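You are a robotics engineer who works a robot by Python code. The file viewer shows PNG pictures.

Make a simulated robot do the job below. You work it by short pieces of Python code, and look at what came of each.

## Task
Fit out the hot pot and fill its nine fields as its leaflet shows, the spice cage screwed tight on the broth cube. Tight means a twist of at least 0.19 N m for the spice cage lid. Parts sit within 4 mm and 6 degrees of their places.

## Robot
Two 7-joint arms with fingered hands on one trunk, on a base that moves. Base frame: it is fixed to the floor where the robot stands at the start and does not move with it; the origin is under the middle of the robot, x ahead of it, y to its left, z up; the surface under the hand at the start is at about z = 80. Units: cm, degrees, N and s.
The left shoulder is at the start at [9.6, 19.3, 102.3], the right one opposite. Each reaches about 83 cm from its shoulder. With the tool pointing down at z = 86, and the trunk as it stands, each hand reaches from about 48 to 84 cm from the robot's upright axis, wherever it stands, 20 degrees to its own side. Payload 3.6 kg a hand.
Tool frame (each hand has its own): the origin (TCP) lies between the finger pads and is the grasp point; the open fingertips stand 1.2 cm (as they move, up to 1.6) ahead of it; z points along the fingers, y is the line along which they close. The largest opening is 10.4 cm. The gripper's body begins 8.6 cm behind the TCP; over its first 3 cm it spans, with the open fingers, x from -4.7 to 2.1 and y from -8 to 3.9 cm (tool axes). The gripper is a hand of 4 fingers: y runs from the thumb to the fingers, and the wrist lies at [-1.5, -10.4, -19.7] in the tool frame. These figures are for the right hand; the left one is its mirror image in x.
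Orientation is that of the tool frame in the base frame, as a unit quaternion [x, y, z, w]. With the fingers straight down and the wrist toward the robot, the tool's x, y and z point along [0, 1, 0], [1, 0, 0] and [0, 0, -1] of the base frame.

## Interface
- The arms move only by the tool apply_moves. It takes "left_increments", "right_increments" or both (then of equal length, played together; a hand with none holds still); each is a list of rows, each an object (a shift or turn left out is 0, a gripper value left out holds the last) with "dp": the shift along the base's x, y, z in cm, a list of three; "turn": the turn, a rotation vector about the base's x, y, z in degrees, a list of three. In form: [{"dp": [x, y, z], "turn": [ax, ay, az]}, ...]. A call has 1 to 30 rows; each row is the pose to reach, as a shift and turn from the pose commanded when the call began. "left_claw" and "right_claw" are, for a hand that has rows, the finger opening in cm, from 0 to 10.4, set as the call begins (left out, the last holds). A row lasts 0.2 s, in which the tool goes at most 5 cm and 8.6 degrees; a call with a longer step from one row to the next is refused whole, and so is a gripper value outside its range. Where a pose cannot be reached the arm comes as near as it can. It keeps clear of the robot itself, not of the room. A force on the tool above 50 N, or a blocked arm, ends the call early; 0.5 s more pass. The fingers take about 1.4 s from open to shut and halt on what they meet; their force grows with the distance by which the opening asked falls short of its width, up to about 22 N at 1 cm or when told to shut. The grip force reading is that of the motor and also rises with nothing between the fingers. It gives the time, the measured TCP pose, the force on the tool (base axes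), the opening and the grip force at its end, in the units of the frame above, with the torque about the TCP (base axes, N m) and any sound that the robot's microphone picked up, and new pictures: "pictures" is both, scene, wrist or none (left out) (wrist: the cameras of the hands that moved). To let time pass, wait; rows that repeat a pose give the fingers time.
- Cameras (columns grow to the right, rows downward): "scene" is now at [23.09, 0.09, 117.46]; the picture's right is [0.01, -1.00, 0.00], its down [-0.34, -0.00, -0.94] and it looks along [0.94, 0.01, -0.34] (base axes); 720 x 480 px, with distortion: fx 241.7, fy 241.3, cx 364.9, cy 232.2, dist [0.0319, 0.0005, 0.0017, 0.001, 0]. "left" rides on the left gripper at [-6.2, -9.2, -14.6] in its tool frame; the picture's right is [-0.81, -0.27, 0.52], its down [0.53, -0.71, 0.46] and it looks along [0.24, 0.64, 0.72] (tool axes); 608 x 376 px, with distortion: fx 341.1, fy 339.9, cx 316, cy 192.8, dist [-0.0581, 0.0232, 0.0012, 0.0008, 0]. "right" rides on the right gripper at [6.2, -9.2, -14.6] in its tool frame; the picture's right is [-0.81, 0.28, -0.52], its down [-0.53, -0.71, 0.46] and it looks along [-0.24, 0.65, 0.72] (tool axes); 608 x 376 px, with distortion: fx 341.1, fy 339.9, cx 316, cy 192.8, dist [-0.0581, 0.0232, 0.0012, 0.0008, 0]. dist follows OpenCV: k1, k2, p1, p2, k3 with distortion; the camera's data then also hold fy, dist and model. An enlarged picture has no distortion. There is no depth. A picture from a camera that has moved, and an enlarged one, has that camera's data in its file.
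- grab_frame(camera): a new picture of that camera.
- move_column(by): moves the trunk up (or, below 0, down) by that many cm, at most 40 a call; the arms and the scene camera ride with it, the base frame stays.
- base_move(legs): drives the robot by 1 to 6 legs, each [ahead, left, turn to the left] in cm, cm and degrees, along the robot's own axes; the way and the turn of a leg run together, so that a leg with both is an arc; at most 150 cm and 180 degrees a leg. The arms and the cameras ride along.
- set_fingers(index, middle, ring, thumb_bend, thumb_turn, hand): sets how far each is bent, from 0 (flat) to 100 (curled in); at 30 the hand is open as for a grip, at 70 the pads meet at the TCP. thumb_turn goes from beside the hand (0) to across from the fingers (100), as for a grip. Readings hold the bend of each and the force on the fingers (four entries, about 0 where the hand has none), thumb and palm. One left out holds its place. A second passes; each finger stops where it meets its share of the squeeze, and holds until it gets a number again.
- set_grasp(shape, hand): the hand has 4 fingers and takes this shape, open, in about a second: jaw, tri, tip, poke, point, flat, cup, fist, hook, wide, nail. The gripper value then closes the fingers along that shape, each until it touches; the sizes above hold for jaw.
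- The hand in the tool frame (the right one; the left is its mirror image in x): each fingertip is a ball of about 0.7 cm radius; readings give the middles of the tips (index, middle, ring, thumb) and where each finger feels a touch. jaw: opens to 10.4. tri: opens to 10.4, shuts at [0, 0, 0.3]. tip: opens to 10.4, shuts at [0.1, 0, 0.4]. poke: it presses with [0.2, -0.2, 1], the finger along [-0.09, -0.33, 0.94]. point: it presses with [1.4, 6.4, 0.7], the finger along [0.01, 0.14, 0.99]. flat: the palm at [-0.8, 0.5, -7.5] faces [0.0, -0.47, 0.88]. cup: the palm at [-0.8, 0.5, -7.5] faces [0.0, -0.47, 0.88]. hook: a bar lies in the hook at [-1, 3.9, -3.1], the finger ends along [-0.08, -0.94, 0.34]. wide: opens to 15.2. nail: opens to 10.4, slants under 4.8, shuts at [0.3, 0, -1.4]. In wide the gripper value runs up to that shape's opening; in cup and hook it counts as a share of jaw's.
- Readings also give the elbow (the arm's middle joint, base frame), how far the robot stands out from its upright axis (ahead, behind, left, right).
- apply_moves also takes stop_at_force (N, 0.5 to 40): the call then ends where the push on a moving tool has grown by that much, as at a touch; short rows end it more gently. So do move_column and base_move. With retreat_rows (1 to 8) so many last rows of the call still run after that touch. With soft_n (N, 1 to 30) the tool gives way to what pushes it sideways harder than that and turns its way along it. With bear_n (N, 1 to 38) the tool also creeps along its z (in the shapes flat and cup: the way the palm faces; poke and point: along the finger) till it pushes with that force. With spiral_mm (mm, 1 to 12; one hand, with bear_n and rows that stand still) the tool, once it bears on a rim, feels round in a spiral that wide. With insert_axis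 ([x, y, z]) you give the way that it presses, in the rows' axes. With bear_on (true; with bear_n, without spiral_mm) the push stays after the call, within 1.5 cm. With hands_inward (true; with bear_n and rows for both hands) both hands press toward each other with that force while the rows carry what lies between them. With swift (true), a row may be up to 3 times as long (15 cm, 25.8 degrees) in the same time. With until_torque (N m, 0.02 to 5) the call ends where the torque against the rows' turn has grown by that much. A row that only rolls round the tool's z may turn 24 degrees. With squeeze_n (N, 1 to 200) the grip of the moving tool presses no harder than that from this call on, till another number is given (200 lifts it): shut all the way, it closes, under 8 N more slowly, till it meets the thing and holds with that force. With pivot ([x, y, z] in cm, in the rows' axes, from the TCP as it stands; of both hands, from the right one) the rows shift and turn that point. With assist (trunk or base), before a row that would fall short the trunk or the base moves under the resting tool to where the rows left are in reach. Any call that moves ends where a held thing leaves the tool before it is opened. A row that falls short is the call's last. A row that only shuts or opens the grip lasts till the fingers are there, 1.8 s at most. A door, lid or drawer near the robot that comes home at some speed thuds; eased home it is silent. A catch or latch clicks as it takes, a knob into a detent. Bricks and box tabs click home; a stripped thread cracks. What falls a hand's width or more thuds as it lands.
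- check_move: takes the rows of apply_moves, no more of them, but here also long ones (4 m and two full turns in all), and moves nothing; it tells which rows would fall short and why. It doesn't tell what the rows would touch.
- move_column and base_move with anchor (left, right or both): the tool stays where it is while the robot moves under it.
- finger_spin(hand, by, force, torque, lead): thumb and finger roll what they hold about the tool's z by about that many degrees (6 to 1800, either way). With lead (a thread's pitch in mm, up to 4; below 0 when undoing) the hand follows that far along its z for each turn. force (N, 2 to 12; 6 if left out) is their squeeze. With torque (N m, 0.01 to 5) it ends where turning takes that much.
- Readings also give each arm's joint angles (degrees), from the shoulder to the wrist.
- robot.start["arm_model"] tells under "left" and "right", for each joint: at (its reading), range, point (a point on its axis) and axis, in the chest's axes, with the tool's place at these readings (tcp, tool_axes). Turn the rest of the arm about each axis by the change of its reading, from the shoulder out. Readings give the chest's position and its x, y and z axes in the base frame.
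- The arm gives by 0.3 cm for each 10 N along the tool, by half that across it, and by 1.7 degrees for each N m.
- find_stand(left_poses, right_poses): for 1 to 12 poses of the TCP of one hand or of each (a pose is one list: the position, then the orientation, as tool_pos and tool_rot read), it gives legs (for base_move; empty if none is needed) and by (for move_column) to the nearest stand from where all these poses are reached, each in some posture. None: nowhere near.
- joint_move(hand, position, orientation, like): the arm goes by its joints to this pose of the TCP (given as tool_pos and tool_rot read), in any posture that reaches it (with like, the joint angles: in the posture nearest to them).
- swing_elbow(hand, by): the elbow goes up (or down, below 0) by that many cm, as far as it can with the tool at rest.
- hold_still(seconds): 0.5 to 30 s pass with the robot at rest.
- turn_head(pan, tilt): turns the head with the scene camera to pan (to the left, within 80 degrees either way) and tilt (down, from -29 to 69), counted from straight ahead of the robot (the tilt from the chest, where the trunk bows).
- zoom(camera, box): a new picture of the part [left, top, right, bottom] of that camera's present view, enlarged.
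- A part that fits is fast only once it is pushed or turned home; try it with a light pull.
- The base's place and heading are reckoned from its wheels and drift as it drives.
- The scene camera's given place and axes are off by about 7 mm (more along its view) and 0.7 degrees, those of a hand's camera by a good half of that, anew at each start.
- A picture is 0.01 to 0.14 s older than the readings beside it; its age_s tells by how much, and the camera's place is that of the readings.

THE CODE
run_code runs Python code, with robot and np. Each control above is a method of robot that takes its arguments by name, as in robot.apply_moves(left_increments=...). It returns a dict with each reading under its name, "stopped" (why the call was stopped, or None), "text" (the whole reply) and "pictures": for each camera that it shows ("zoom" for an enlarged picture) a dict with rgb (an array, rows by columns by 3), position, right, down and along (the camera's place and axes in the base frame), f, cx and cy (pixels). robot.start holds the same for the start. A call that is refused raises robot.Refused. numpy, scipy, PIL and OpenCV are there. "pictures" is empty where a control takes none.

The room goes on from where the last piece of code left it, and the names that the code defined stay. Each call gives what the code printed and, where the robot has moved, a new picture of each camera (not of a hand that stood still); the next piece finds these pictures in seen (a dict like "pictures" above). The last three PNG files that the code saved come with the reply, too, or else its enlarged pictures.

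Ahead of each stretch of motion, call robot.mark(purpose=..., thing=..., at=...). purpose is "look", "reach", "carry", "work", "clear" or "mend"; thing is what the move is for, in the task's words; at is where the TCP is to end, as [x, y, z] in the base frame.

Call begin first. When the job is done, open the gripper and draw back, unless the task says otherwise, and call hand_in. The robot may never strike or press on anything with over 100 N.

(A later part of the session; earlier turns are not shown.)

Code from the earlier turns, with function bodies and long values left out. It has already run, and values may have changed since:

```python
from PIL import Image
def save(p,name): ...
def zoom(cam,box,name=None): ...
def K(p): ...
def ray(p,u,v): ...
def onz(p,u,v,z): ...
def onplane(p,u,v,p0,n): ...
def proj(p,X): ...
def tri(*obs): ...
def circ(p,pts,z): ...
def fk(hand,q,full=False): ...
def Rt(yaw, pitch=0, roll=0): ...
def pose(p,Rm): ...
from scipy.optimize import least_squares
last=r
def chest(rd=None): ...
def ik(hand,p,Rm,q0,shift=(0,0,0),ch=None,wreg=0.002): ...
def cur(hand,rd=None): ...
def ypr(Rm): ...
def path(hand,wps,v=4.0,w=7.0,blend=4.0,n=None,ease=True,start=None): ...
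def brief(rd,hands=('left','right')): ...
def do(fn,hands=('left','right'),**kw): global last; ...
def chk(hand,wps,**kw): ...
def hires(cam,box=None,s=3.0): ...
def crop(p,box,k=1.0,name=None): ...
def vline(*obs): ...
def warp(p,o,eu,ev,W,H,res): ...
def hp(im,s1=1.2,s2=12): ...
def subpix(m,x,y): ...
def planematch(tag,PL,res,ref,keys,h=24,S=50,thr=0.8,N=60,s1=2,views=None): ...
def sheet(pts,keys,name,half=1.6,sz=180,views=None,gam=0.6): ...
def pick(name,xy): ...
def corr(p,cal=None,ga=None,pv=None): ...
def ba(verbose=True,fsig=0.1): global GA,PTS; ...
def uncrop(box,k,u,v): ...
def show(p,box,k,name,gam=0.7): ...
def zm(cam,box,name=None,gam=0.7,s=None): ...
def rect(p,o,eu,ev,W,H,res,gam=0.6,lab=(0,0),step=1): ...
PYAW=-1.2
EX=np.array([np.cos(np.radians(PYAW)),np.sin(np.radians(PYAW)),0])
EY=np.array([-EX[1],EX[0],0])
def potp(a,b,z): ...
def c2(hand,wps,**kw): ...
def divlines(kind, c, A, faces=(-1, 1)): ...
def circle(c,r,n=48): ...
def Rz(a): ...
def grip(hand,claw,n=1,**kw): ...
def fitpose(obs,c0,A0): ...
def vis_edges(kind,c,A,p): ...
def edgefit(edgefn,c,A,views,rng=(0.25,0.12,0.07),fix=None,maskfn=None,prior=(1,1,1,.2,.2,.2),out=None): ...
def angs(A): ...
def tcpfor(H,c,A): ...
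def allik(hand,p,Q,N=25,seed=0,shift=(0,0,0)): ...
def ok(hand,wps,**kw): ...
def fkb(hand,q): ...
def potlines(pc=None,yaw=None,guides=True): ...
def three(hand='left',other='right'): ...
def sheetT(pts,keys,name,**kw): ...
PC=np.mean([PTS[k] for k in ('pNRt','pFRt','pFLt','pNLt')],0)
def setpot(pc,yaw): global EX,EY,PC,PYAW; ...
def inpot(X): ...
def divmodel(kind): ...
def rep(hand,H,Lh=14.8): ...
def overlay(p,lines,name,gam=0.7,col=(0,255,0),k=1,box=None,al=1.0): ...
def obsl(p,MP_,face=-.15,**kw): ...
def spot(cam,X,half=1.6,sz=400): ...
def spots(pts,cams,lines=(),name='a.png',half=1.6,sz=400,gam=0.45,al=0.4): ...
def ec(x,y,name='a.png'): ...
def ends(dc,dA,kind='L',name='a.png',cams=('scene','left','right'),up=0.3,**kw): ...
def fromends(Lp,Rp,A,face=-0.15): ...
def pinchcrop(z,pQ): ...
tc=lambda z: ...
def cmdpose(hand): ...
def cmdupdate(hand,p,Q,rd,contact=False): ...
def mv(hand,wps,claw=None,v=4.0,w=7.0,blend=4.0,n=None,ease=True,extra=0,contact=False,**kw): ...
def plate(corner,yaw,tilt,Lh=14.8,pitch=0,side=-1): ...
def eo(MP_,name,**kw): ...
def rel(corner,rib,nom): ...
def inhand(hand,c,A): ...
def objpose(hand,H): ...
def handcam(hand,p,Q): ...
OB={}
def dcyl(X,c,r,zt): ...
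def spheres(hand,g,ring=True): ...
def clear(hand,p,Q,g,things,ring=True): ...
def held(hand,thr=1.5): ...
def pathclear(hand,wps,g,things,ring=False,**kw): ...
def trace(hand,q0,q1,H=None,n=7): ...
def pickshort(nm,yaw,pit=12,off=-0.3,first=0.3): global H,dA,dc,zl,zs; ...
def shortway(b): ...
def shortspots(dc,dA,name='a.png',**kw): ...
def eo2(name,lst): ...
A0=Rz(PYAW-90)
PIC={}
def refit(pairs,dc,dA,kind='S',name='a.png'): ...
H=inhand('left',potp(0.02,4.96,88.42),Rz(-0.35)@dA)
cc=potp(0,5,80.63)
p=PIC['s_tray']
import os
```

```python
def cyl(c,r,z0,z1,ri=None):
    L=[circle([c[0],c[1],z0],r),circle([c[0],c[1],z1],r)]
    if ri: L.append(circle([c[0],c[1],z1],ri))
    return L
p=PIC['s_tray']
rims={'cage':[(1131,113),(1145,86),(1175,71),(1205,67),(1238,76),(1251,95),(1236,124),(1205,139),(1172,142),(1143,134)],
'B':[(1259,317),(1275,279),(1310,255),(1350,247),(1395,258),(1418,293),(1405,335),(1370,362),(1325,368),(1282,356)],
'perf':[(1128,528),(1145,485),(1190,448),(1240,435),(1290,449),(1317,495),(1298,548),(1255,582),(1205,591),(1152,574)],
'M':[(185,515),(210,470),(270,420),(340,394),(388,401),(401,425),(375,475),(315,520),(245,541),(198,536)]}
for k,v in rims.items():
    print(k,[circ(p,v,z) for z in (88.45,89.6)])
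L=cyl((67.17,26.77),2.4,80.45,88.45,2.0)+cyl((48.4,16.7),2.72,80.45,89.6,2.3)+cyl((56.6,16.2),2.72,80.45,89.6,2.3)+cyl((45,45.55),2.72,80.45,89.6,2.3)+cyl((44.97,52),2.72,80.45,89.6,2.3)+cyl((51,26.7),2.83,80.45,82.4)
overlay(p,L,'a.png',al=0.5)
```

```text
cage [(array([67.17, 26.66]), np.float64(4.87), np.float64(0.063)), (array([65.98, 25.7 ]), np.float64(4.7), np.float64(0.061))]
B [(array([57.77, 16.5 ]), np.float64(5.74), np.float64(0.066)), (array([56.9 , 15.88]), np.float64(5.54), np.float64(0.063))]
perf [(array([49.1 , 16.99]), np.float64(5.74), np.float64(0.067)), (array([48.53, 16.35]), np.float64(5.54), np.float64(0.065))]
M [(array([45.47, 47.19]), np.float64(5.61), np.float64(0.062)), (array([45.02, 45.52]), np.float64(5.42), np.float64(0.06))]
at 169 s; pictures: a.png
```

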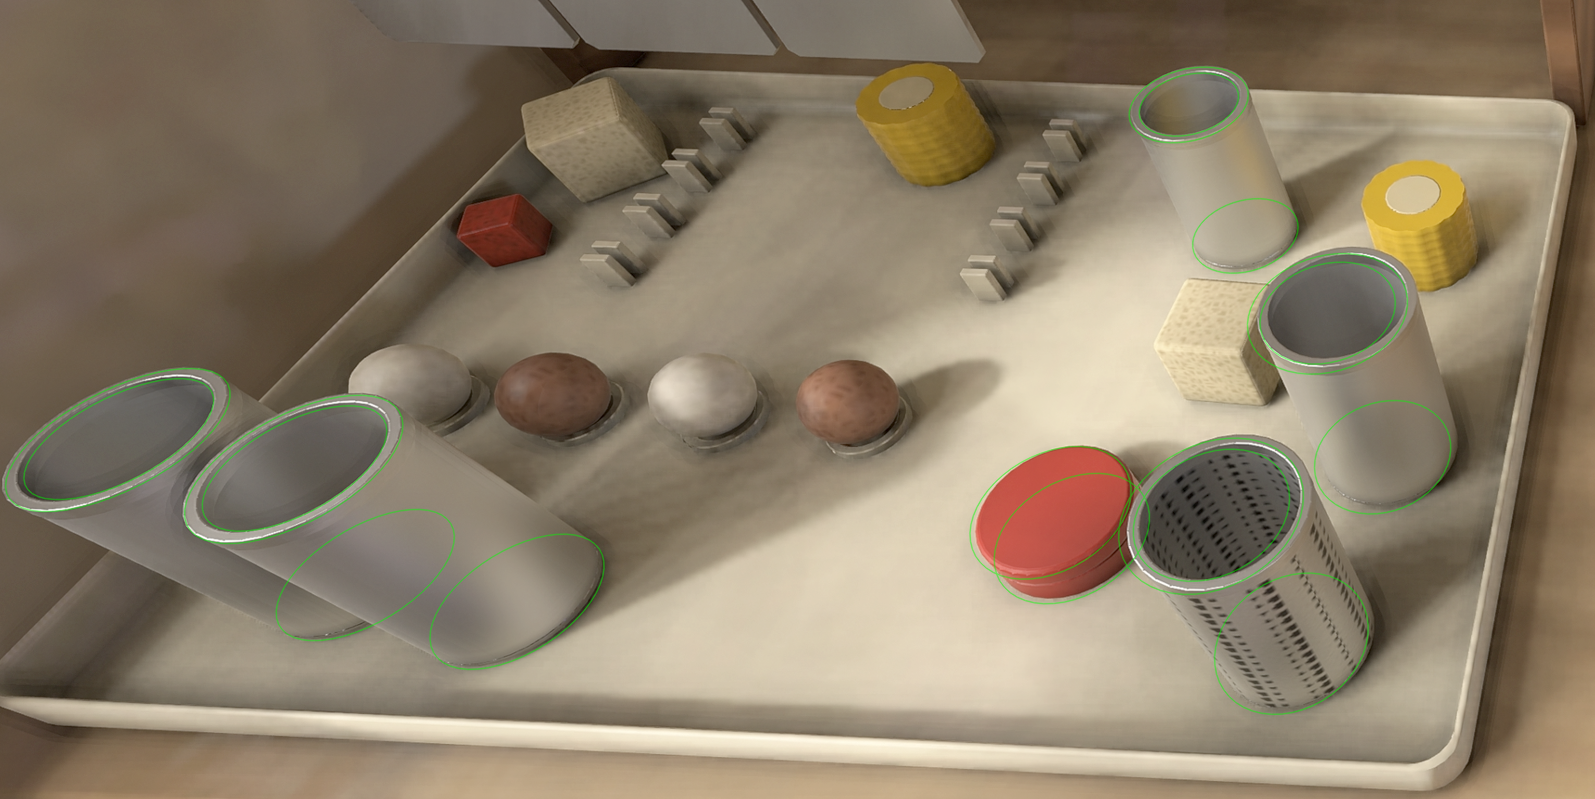

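```python
def dbox(X,lo,hi):
    d=np.maximum(np.maximum(np.array(lo)-X,X-np.array(hi)),0);return np.linalg.norm(d,axis=1)
PB={}
for s in(-1,1):
    PB[f'L{s}']=([4*s-.15,-14.8,80],[4*s+.15,14.8,87.25]);PB[f'Lt{s}']=([4*s-.15,-1.8,80],[4*s+.15,1.8,88.85])
    PB[f'S{s}']=([-11.8,5*s-.15,80],[11.8,5*s+.15,87.25]);PB[f'St{s}']=([-1.8,5*s-.15,80],[1.8,5*s+.15,88.85])
    PB[f'Wa{s}']=([12.1*s-.2,-15.3,80],[12.1*s+.2,15.3,88.1]);PB[f'Wb{s}']=([-12.3,15.1*s-.2,80],[12.3,15.1*s+.2,88.1])
def dense(hand,g,ring=False):
    S=spheres(hand,g,ring);ch=[[0,1,2,3,4,5]]+[[13+4*k+i for i in range(4)] for k in range(3 if ring else 2)]
    ex=[]
    for c in ch:
        for i,j in zip(c[:-1],c[1:]):
            for t in(.33,.67): ex.append(S[i]*(1-t)+S[j]*t)
    if not ring: ex.append([2.6 if hand=='left' else -2.6,-.3,-5.6,1.5])
    return np.vstack([S,ex])
def potclear(hand,p,Q,g,cyls={},ring=False,verbose=False):
    S=dense(hand,g,ring);X=p+S[:,:3]@Q.T;Y=np.c_[(X-PC)@EX,(X-PC)@EY,X[:,2]]
    r={n:(dbox(Y,*b)-S[:,3]) for n,b in PB.items()}
    for n,t in cyls.items(): r[n]=dcyl(X,*t)-S[:,3]
    o=sorted((round(float(d.min()),2),n,int(d.argmin())) for n,d in r.items())
    return o[:3] if verbose else o[0]
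for yaw in(-35,-40,-45,-50,-55,-60,-70,-90):
    print(yaw,[potclear('left',potp(0,0,z),Rt(yaw+PYAW),5.6) for z in(87.4,87.8,88.1)])
cg=np.array([67.17,26.7,87.45])
for yaw in(-20,-35,-48):
    w=[(cmdpose('left')[0]+[0,0,7],None),(cg+[-1,-3,8],Rt(yaw)),(cg+[0,0,3],None),(cg,None)]
    print(yaw,ok('left',w))
```

```text
-35 [(-0.69, 'Lt1', 18), (-0.57, 'Lt1', 18), (-0.56, 'Lt1', 38)]
-40 [(-0.54, 'Lt1', 18), (-0.47, 'Lt1', 18), (-0.42, 'Lt1', 38)]
-45 [(-0.28, 'Lt1', 18), (-0.23, 'Lt1', 18), (-0.21, 'Lt1', 38)]
-50 [(0.04, 'Lt1', 18), (0.07, 'Lt1', 18), (0.09, 'Lt1', 38)]
-55 [(0.31, 'L1', 37), (0.33, 'St-1', 14), (0.41, 'Lt1', 38)]
-60 [(0.19, 'St-1', 14), (0.22, 'St-1', 14), (0.32, 'St-1', 14)]
-70 [(0.04, 'St-1', 14), (0.07, 'St-1', 14), (0.19, 'St-1', 32)]
-90 [(0.08, 'St1', 1), (0.13, 'St-1', 14), (0.24, 'St-1', 14)]
-20 OK
-35 OK
-48 OK
at 169 s; pictures: scene
```

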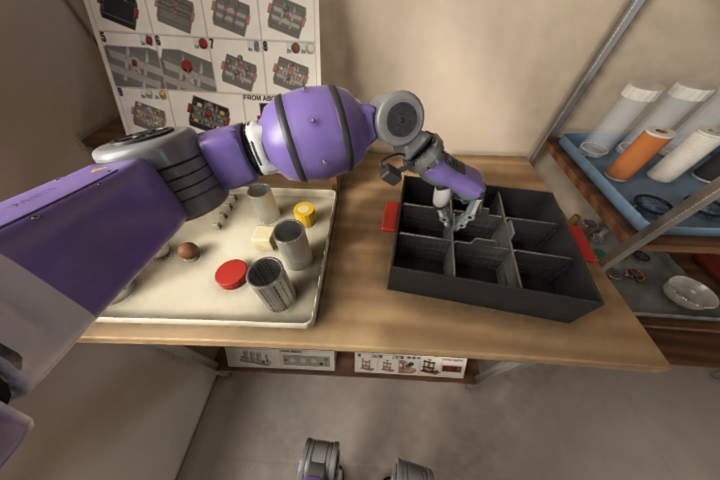

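```python
p0=cmdpose('left')[0]
robot.mark(purpose='clear',thing='short divider',at=list(p0+[0,0,3]))
grip('left',1.3,1)
mv('left',[(p0+[0,0,3],None)],v=1.2,ease=False)
Qg=Rt(-45);cg=np.array([67.17,26.7,87.6])+0.2*Qg[:,1]
robot.mark(purpose='reach',thing='spice cage',at=list(cg))
w=[(p0+[0,2,7.5],None),(cg+[-0.5,-3,7.5],Qg),(cg+[0,0,2.6],None)]
print(ok('left',w))
mv('left',w,claw=7)
print(last['left_fingertips'])
spots([[67.17,26.7,88]],('scene','left'),cyl((67.17,26.7),2.4,80.45,88.45,2.0),'a.png',half=5,sz=600)
```

```text
t 170.4 stopped: None
left [ 65.54 -13.12  87.81] ypr [-90.03  -8.38   0.46] F [-0.3, 0.1, -0.5] T [0.04, 0.02, 0.0] gap 1.35 grip 0.1 ff [0.0, 0.0, 0.0, 0.0, 0.1, 0.1] q [106.  22. -78.  88.  96. -55. -32.] elb [52.18, 24.47, 103.44]
  > left_mean force: [0.02, -0.02, 0.13]
  > right_mean force: [-0.03, 0.37, 0.13]
  > left joints allow a turn about the tool's z of: [100.0, -200.0]
t 171.5 stopped: None
left [ 65.51 -13.09  90.77] ypr [-90.04  -8.38   0.58] F [-0.9, 0.4, 0.2] T [-0.01, 0.05, -0.03] gap 1.35 grip 0.1 ff [0.0, 0.0, 0.0, 0.1, 0.1, 0.1] q [109.  22. -76.  89.  98. -58. -30.] elb [52.02, 24.63, 105.0]
  > left joints allow a turn about the tool's z of: [90.0, -200.0]
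  err [-0.02  0.05 -0.04] [ 0.   -0.11  0.01]
OK
t 174.6 stopped: None
left [67.35 26.54 90.09] ypr [-44.97  -0.45   0.19] F [0.1, 1.4, 0.4] T [0.02, 0.0, -0.01] gap 6.78 grip 0.0 ff [0.0, 0.0, 0.0, 0.1, 0.1, 0.0] q [103.  74. -71. 101.  98. -57. -22.] elb [33.91, 45.06, 108.81]
  > left joints allow a turn about the tool's z of: [150.0, -180.0]
  err [ 0.04 -0.02 -0.11] [-0.19 -0.45  0.03]
[[-0.9, 4.23, 0.32], [0.82, 4.18, 0.23], [2.53, -0.74, -5.47], [0.01, -4.26, 0.34]]
at 175 s; pictures: scene, left, a.png
```

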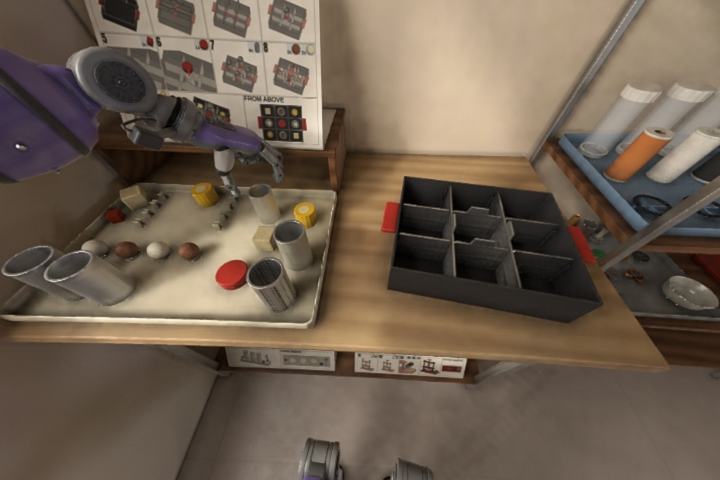

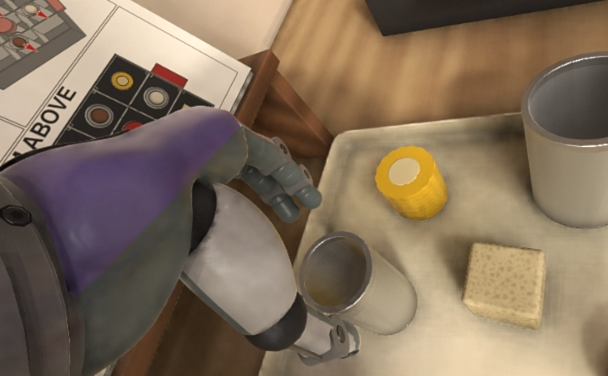

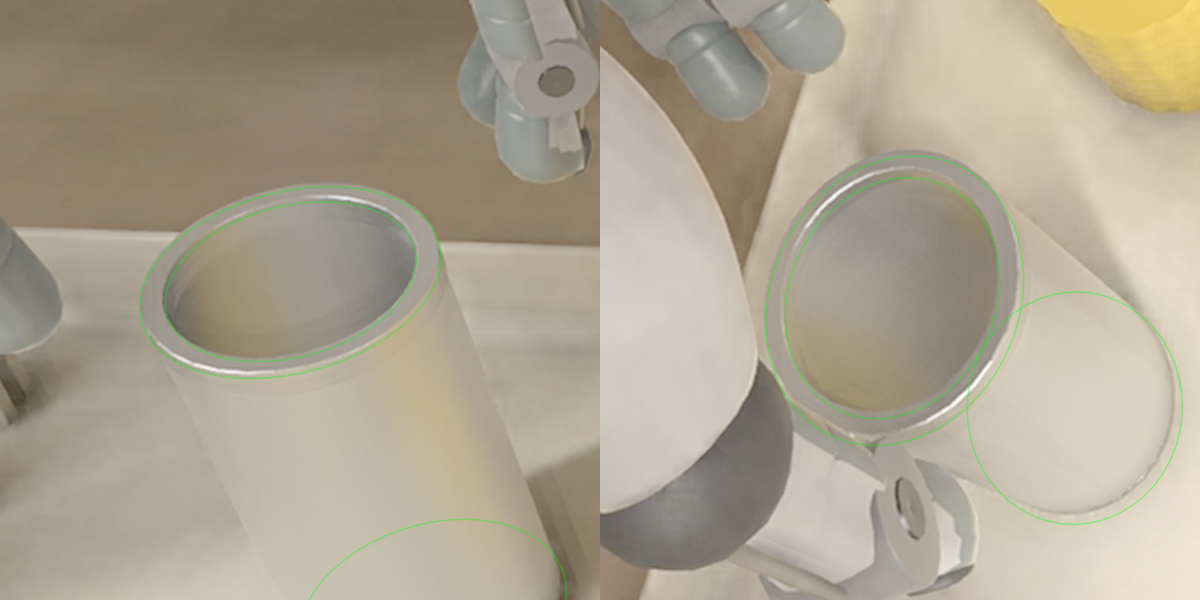

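```python
PIC['l_cage']=zm('left',[280,30,608,376],s=3.5)
PIC['s_tray2']=zm('scene',[0,170,340,330],s=5)
zp=zm('scene',[375,160,620,330],s=5)
dl=[]
for s in(-1,1): dl+=divlines('S',potp(0,5*s,80.63),A0)+divlines('L',potp(4*s,0,80.63),Rz(PYAW))
overlay(zp,potlines(),'b.png',gam=0.45,al=0.4)
zr=zm('right',None or [0,0,608,376],s=2.2);overlay(zr,potlines(),'c.png',gam=0.45,al=0.4)
mv('left',[(cg,None)],v=0.8,stop_at_force=4)
grip('left',0,2,squeeze_n=12);print(last['left_fingertips'])
if held('left'):
    robot.mark(purpose='carry',thing='spice cage',at=list(potp(0,0,87.8)))
    H=inhand('left',np.array([67.17,26.7,80.45]),np.eye(3))
    Ac=Rz(-56+PYAW+45)
    w=[(cg+[0,0,5],None),(cg+[-1,-5,12.5],None),tcpfor(H,potp(0,4,92.5),Ac),tcpfor(H,potp(0,0,90.5),Ac),tcpfor(H,potp(0,0,84),Ac)]
    print(ok('left',w))
```

```text
t 176.3 stopped: None
left [67.4  26.39 87.46] ypr [-45.08  -0.24   0.27] F [-0.7, -0.4, 0.0] T [0.01, 0.0, 0.0] gap 6.78 grip 0.1 ff [0.0, 0.0, 0.1, 0.1, 0.1, 0.0] q [100.  73. -72. 101.  97. -54. -23.] elb [34.04, 45.35, 108.02]
  > left joints allow a turn about the tool's z of: [150.0, -180.0]
  err [ 0.09 -0.17 -0.14] [ 0.09 -0.21 -0.09]
t 178.2 stopped: None
left [67.39 26.41 87.46] ypr [-44.97  -0.15   0.06] F [-0.6, 0.2, 0.4] T [-0.01, 0.02, 0.02] gap 4.03 grip 12.2 ff [6.4, 4.3, 0.0, 0.0, 10.7, 0.1] q [100.  74. -72. 101.  97. -54. -23.] elb [34.05, 45.23, 108.01]
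  > left_mean force: [-0.06, -0.06, -0.09]
  > left_touch: [[-0.65, 2.29, 0.38], [0.62, 2.08, 0.34], -, [0.03, -2.33, 0.37]]
  > right_mean force: [0.16, 0.02, -0.02]
  > left joints allow a turn about the tool's z of: [150.0, -180.0]
[[-0.92, 2.7, 0.38], [0.88, 2.54, 0.23], [2.48, -0.74, -5.74], [0.01, -2.85, 0.3]]
OK
at 178 s; pictures: scene, left, b.png, c.png
```

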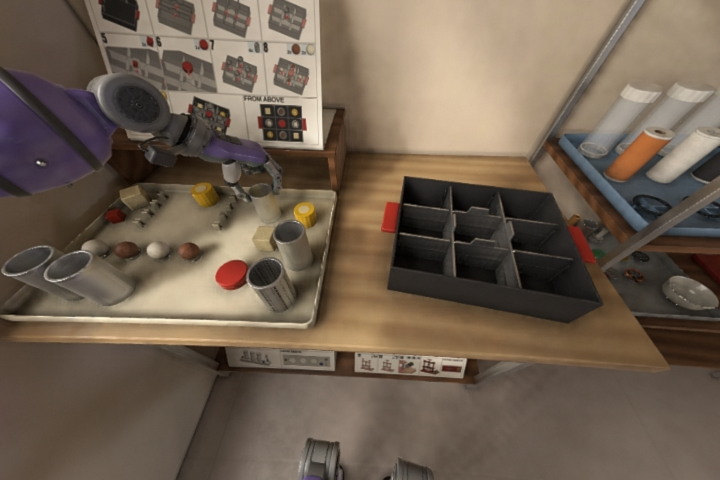

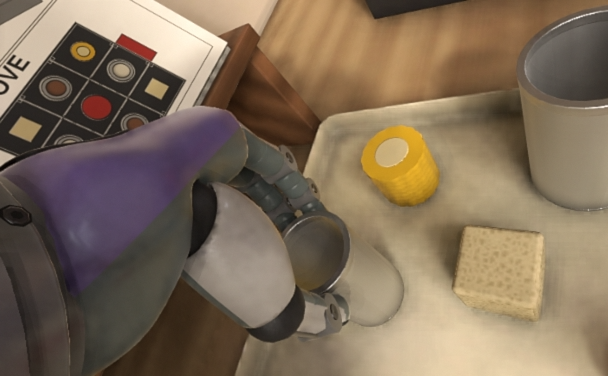

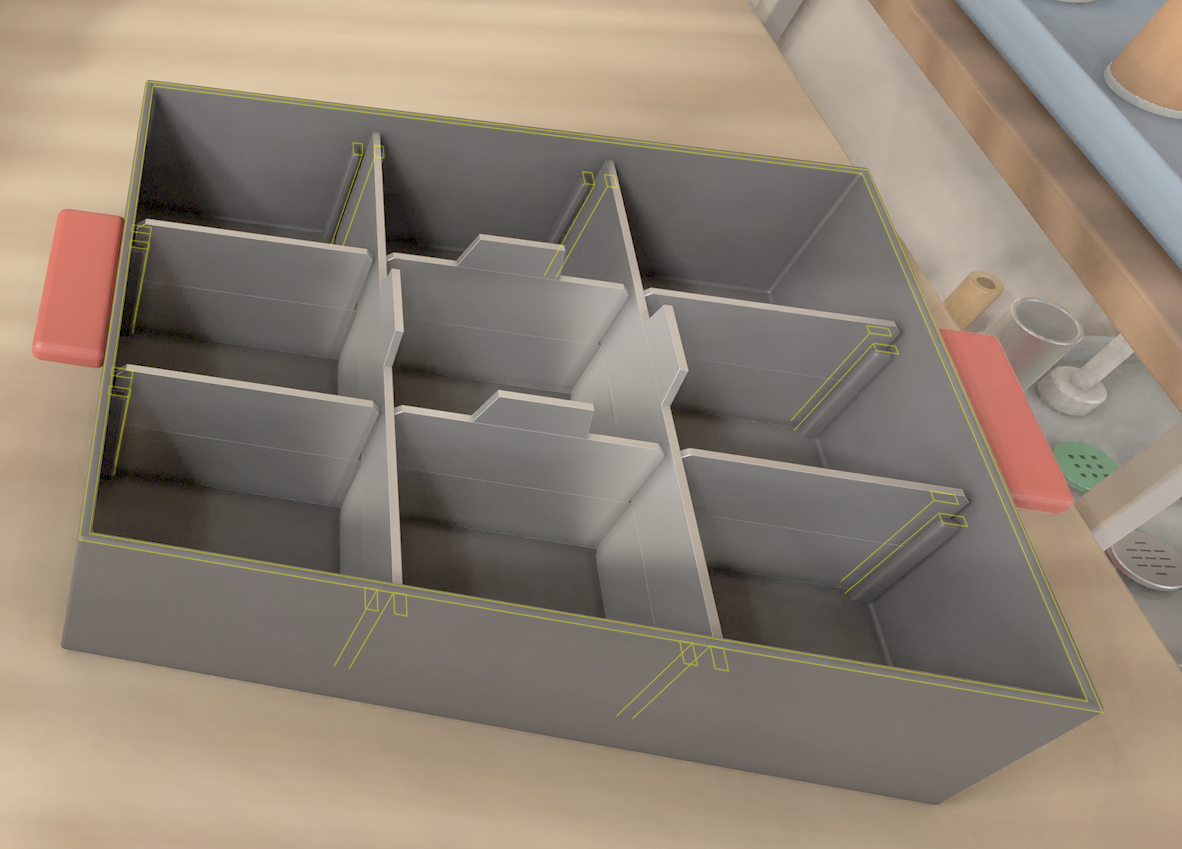

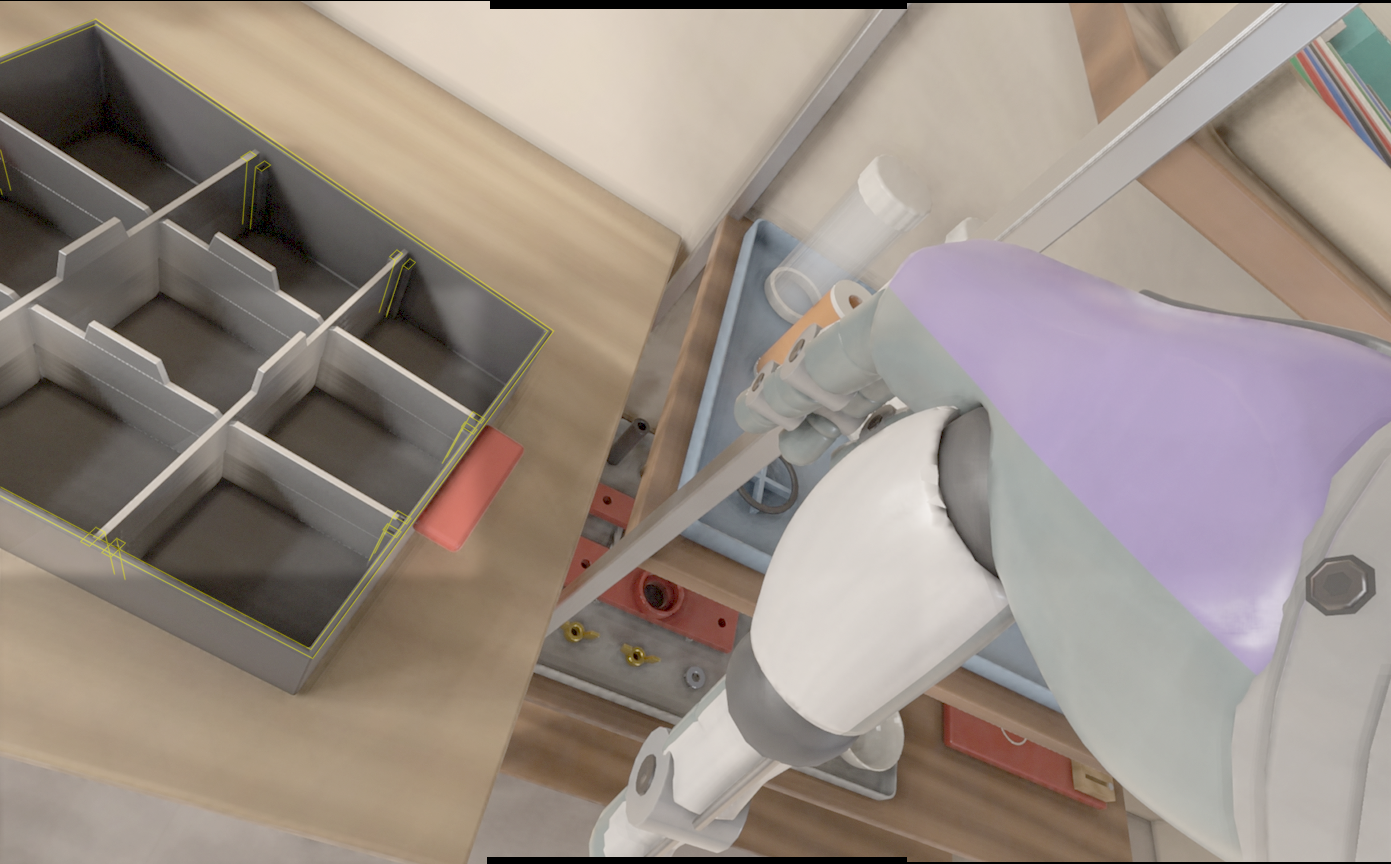

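```python
w=[(cg+[0,0,6],None),(cg+[-1,-6,12.3],None),tcpfor(H,potp(0,3,92),Ac),tcpfor(H,potp(0,0,90.3),Ac),tcpfor(H,potp(0,0,82.3),Ac)]
mv('left',w,v=3.0,w=5,blend=2.5,extra=1)
c,A=objpose('left',H);print(inpot(c),angs(A),last['left_fingertips'])
def cylp(c,A,r,h,ri=None):
    t=np.linspace(0,2*np.pi,49);f=lambda r,z:c+np.c_[r*np.cos(t),r*np.sin(t),0*t+z]@A.T
    return [f(r,0),f(r,h)]+([f(ri,h)] if ri else [])
spots([c+[0,0,8],c+[0,0,2]],('scene','right','left'),cylp(c,A,2.4,8,2.0),'a.png',half=4,sz=520)
```

```text
t 183.3 stopped: None
left [ 65.7  -18.13  89.36] ypr [-57.01  -0.44  -0.13] F [0.0, 0.0, 0.0] T [0.01, -0.01, 0.01] gap 3.96 grip 11.9 ff [5.9, 5.0, 0.1, 0.0, 10.6, 0.1] q [114.  12. -85.  93.  67. -60.  28.] elb [53.81, 19.52, 107.59]
  > left_touch: [[-0.65, 2.2, 0.34], [0.57, 2.12, 0.25], -, [0.14, -2.31, 0.26]]
  > left joints allow a turn about the tool's z of: [80.0, -110.0]
  err [ 0.01 -0.03 -0.05] [-0.36  0.06  0.21]
[ 0.   -0.02 82.29] [-12.17  -0.    -0.07] [[-0.82, 2.58, 0.42], [0.96, 2.51, 0.28], [2.57, -0.48, -6.44], [0.01, -2.94, 0.3]]
at 183 s; pictures: scene, left, a.png
```

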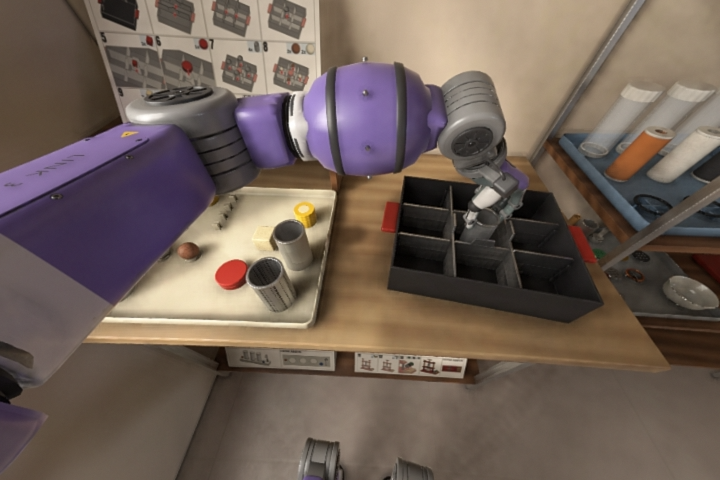

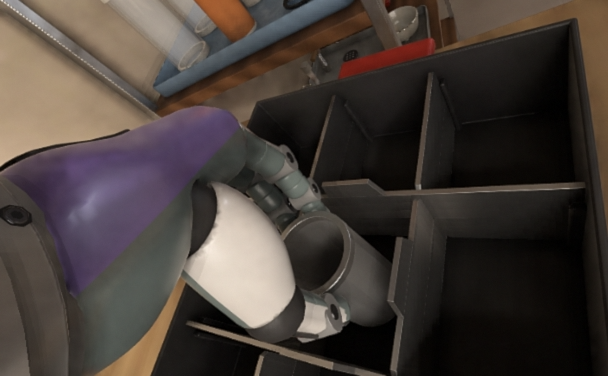

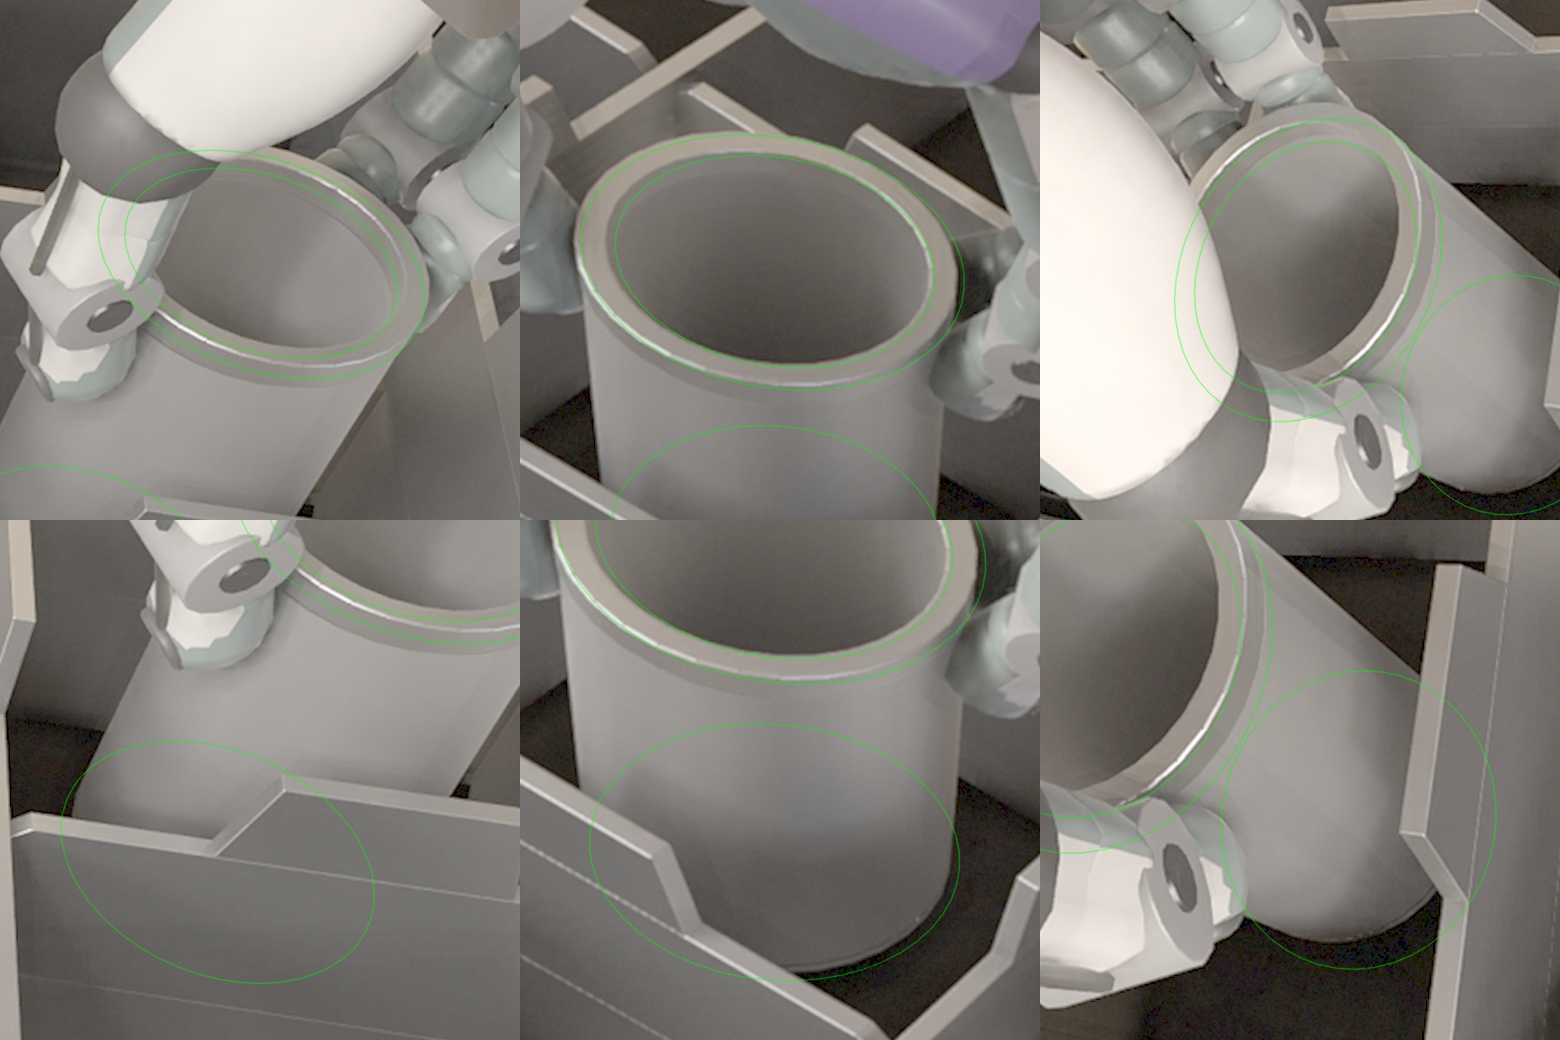

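```python
mv('left',[tcpfor(H,potp(-0.03,0,80.35),Ac)],v=0.35,stop_at_force=2.5,contact=True)
c,A=objpose('left',H);print(inpot(c),angs(A),last['left_fingertips'])
c=potp(0,0,80.62)
spots([c+[0,0,8]],('scene','right','left'),cylp(c,np.eye(3),2.4,8,2.0)+dl,'a.png',half=5,sz=520)
# the red cube and far tofu, from the stored scene picture
Image.fromarray((255*(PIC['s_cubes']['rgb']/255.)**0.6).astype(np.uint8)).save('b.png')
```

```text
t 185.2 stopped: None
left [ 65.67 -18.07  87.55] ypr [-57.01  -0.28   0.15] F [0.7, -0.9, 1.3] T [0.01, -0.01, 0.0] gap 3.98 grip 11.6 ff [6.5, 5.7, 0.1, 0.0, 11.0, 0.0] q [113.  12. -86.  92.  65. -59.  28.] elb [53.83, 19.47, 106.76]
  > left_touch: [[-0.74, 2.23, 0.43], [0.59, 2.14, 0.33], -, [0.13, -2.36, 0.25]]
  > left joints allow a turn about the tool's z of: [80.0, -110.0]
  err [0.01 0.03 0.09] [-0.07 -0.09  0.21]
[-0.03 -0.   80.35] [-12.21   0.     0.  ] [[-0.82, 2.58, 0.42], [0.96, 2.51, 0.28], [2.52, -0.35, -6.62], [0.01, -2.94, 0.3]]
at 185 s; pictures: scene, left, a.png, b.png
```

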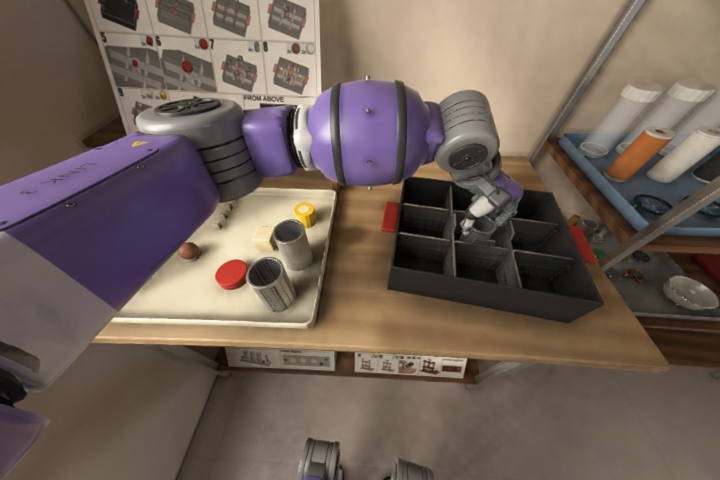

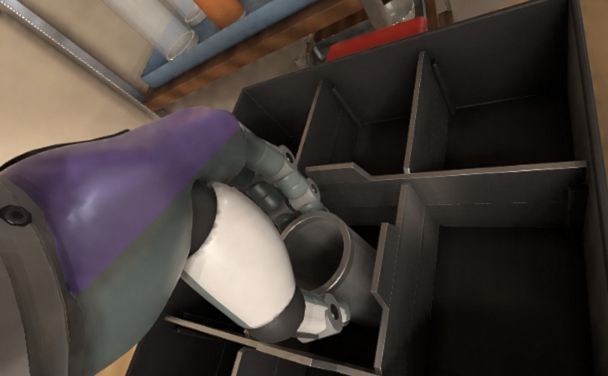

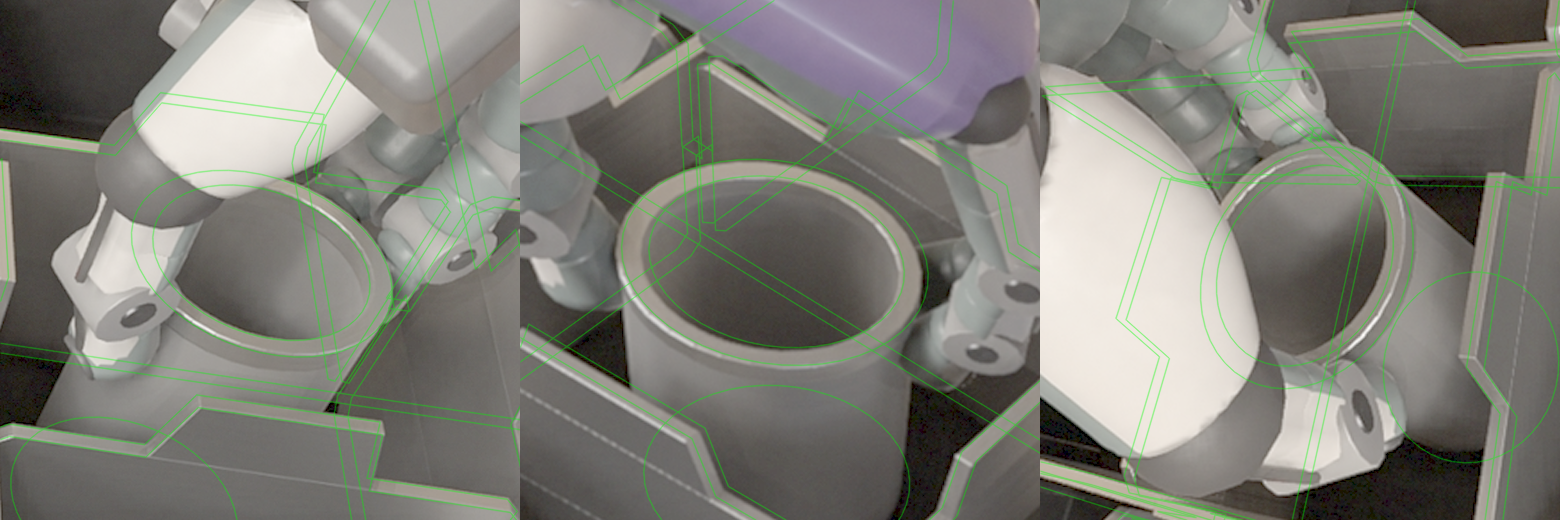

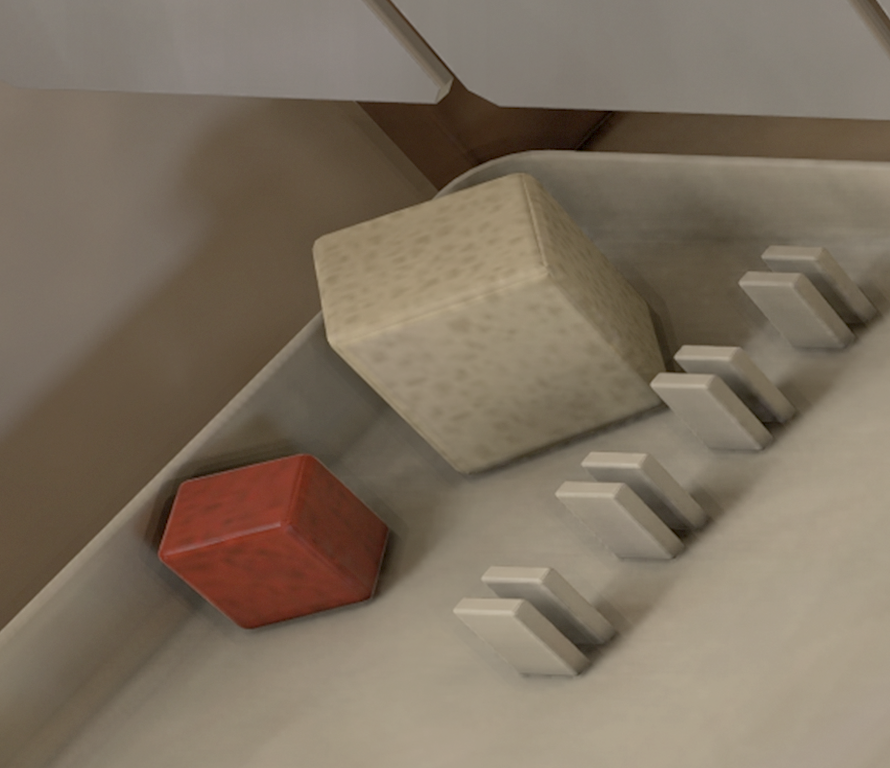

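```python
def boxpts(x,z0=80.45):
    cx,cy,yaw,w,h=x
    s=np.array([[-1,1],[-1,-1],[1,-1],[1,1]])*w/2
    P=np.c_[s,np.zeros(4)]@Rz(yaw).T+[cx,cy,z0]
    return np.vstack([P,P+[0,0,h]])   # 0..3 bottom (near-left, near-right, far-right, far-left), 4..7 top
def boxlines(x,z0=80.45):
    V=boxpts(x,z0);return [V[[0,1,2,3,0]],V[[4,5,6,7,4]]]+[V[[i,i+4]] for i in range(4)]
def fitbox(obs,x0,z0=80.45):
    f=lambda x:np.concatenate([(proj(p,boxpts(x,z0)[k])[0]-uv)/p['f']*1000 for p,k,uv in obs])
    s=least_squares(f,x0);print(np.round(s.x,2),'res',np.round(np.abs(s.fun).max(),1));return s.x
p=PIC['s_cubes']
cube=fitbox([(p,4,(157,557)),(p,5,(288,524)),(p,6,(307,451)),(p,7,(181,482)),(p,0,(245,631)),(p,1,(374,601)),(p,2,(391,528))],[60.5,58,15,2.3,2.3])
tofu2=fitbox([(p,4,(327,345)),(p,5,(550,271)),(p,6,(528,169)),(p,7,(311,240)),(p,0,(466,478)),(p,1,(675,404))],[67,58,25,3.8,3.8])
print('tray rim',[onz(p,u,v,z) for z in (82.3,) for u,v in((0,632),(150,478),(320,313),(560,150),(880,162))])
print('clips',[onz(p,u,v,82.4) for u,v in((455,605),(520,605),(557,488),(620,488),(652,380),(712,380),(740,277),(800,277))])
overlay(p,boxlines(cube)+boxlines(tofu2),'a.png',al=0.5)
```

```text
[60.6  59.33 33.24  2.07  2.12] res 0.6
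[66.07 58.66 45.91  3.68  3.63] res 0.8
tray rim [array([57.19, 61.27, 82.3 ]), array([61.08, 61.84, 82.3 ]), array([65.71, 62.32, 82.3 ]), array([71.06, 61.36, 82.3 ]), array([71.9 , 54.47, 82.3 ])]
clips [array([59.15, 53.54, 82.4 ]), array([59.36, 52.38, 82.4 ]), array([62.12, 53.92, 82.4 ]), array([62.33, 52.75, 82.4 ]), array([65.07, 54.28, 82.4 ]), array([65.27, 53.12, 82.4 ]), array([68.06, 54.69, 82.4 ]), array([68.27, 53.5 , 82.4 ])]
at 185 s; pictures: a.png
```

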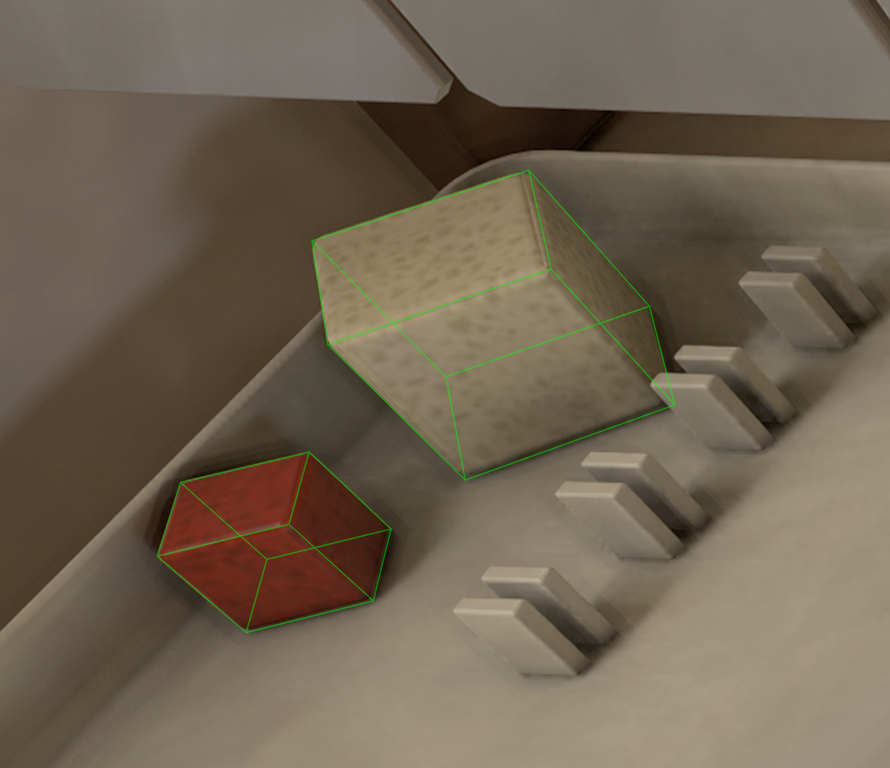

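```python
p0=cmdpose('left')[0]
Qg=Rt(cube[2]);cg=np.array([cube[0],cube[1],82.2])
w=[(p0+[0,1.5,8],None),([63,15,98.5],Rt(-25)),([61,48,96],Rt(25)),(cg+[0,-1,9],Qg),(cg+[0,0,3.6],None)]
print(ok('left',w))
TH={'M':((45.0,45.55),2.75,89.6),'Lb':((44.97,52),2.75,89.6),'B':((56.9,15.9),2.75,89.6),'perf':((48.5,16.35),2.75,89.6),'tofu2':(tofu2[:2],2.5,84.1),'corn2':((69.67,43.57),2.3,84.5)}
pathclear('left',w,4,TH)
robot.mark(purpose='clear',thing='spice cage',at=list(p0+[0,0,3]))
grip('left',5.1,1)
mv('left',[(p0+[0,0,3],None)],v=1.0,ease=False)
robot.mark(purpose='reach',thing='broth cube',at=list(cg))
mv('left',w,claw=3.5)
print(last['left_fingertips'])
def tipsL(hand):
    p,Q=cur(hand);return [p+Q@np.array(t) for t in last[hand+'_fingertips']]
spots([np.r_[cube[:2],82]],('scene','left'),boxlines(cube)+boxlines(tofu2),'a.png',half=5,sz=600)
c=potp(0,0,80.62)
spots([c+[0,0,8]],('scene','right'),cylp(c,np.eye(3),2.4,8,2.0)+dl,'b.png',half=6,sz=600)
```

```text
OK
clearance: M 11.3(row 24,s9), Lb 8.3(row 24,s4), B 7.7(row 10,s0), perf 11.8(row 10,s0), tofu2 0.7(row 24,s13), corn2 11.1(row 18,s13)
t 186.7 stopped: None
left [ 65.69 -18.1   87.39] ypr [-57.01  -0.14   0.08] F [0.4, 0.5, -0.1] T [-0.03, 0.0, 0.04] gap 5.14 grip 0.0 ff [0.0, 0.1, 0.0, 0.0, 0.1, 0.0] q [113.  12. -86.  92.  65. -59.  28.] elb [53.83, 19.47, 106.76]
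  > left_mean force: [0.38, -0.04, 0.51]
  > right_mean force: [0.18, 0.0, 0.13]
  > left joints allow a turn about the tool's z of: [80.0, -110.0]
t 187.8 stopped: None
left [ 65.66 -17.97  90.52] ypr [-57.01  -0.14   0.08] F [-0.1, 0.0, -1.0] T [0.01, -0.02, -0.04] gap 5.11 grip 0.0 ff [0.1, 0.0, 0.0, 0.0, 0.1, 0.0] q [115.  12. -84.  93.  68. -61.  27.] elb [53.8, 19.45, 107.97]
  > left joints allow a turn about the tool's z of: [80.0, -110.0]
  err [0.   0.13 0.06] [0.   0.05 0.21]
t 193.0 stopped: None
left [60.51 59.31 85.78] ypr [33.28  0.05  0.1 ] F [-0.4, -0.1, 1.4] T [-0.02, 0.04, -0.02] gap 3.58 grip 0.1 ff [0.1, 0.0, 0.1, 0.1, 0.1, 0.0] q [101.  94. -81.  85.  73. -46.  34.] elb [23.47, 47.34, 111.45]
  > left joints allow a turn about the tool's z of: [70.0, -120.0]
  err [-0.09 -0.02 -0.02] [0.05 0.1  0.04]
[[-0.85, 2.49, 0.31], [0.97, 2.46, 0.4], [2.48, -0.76, -5.47], [0.03, -2.57, 0.27]]
at 193 s; pictures: scene, left, a.png, b.png
```

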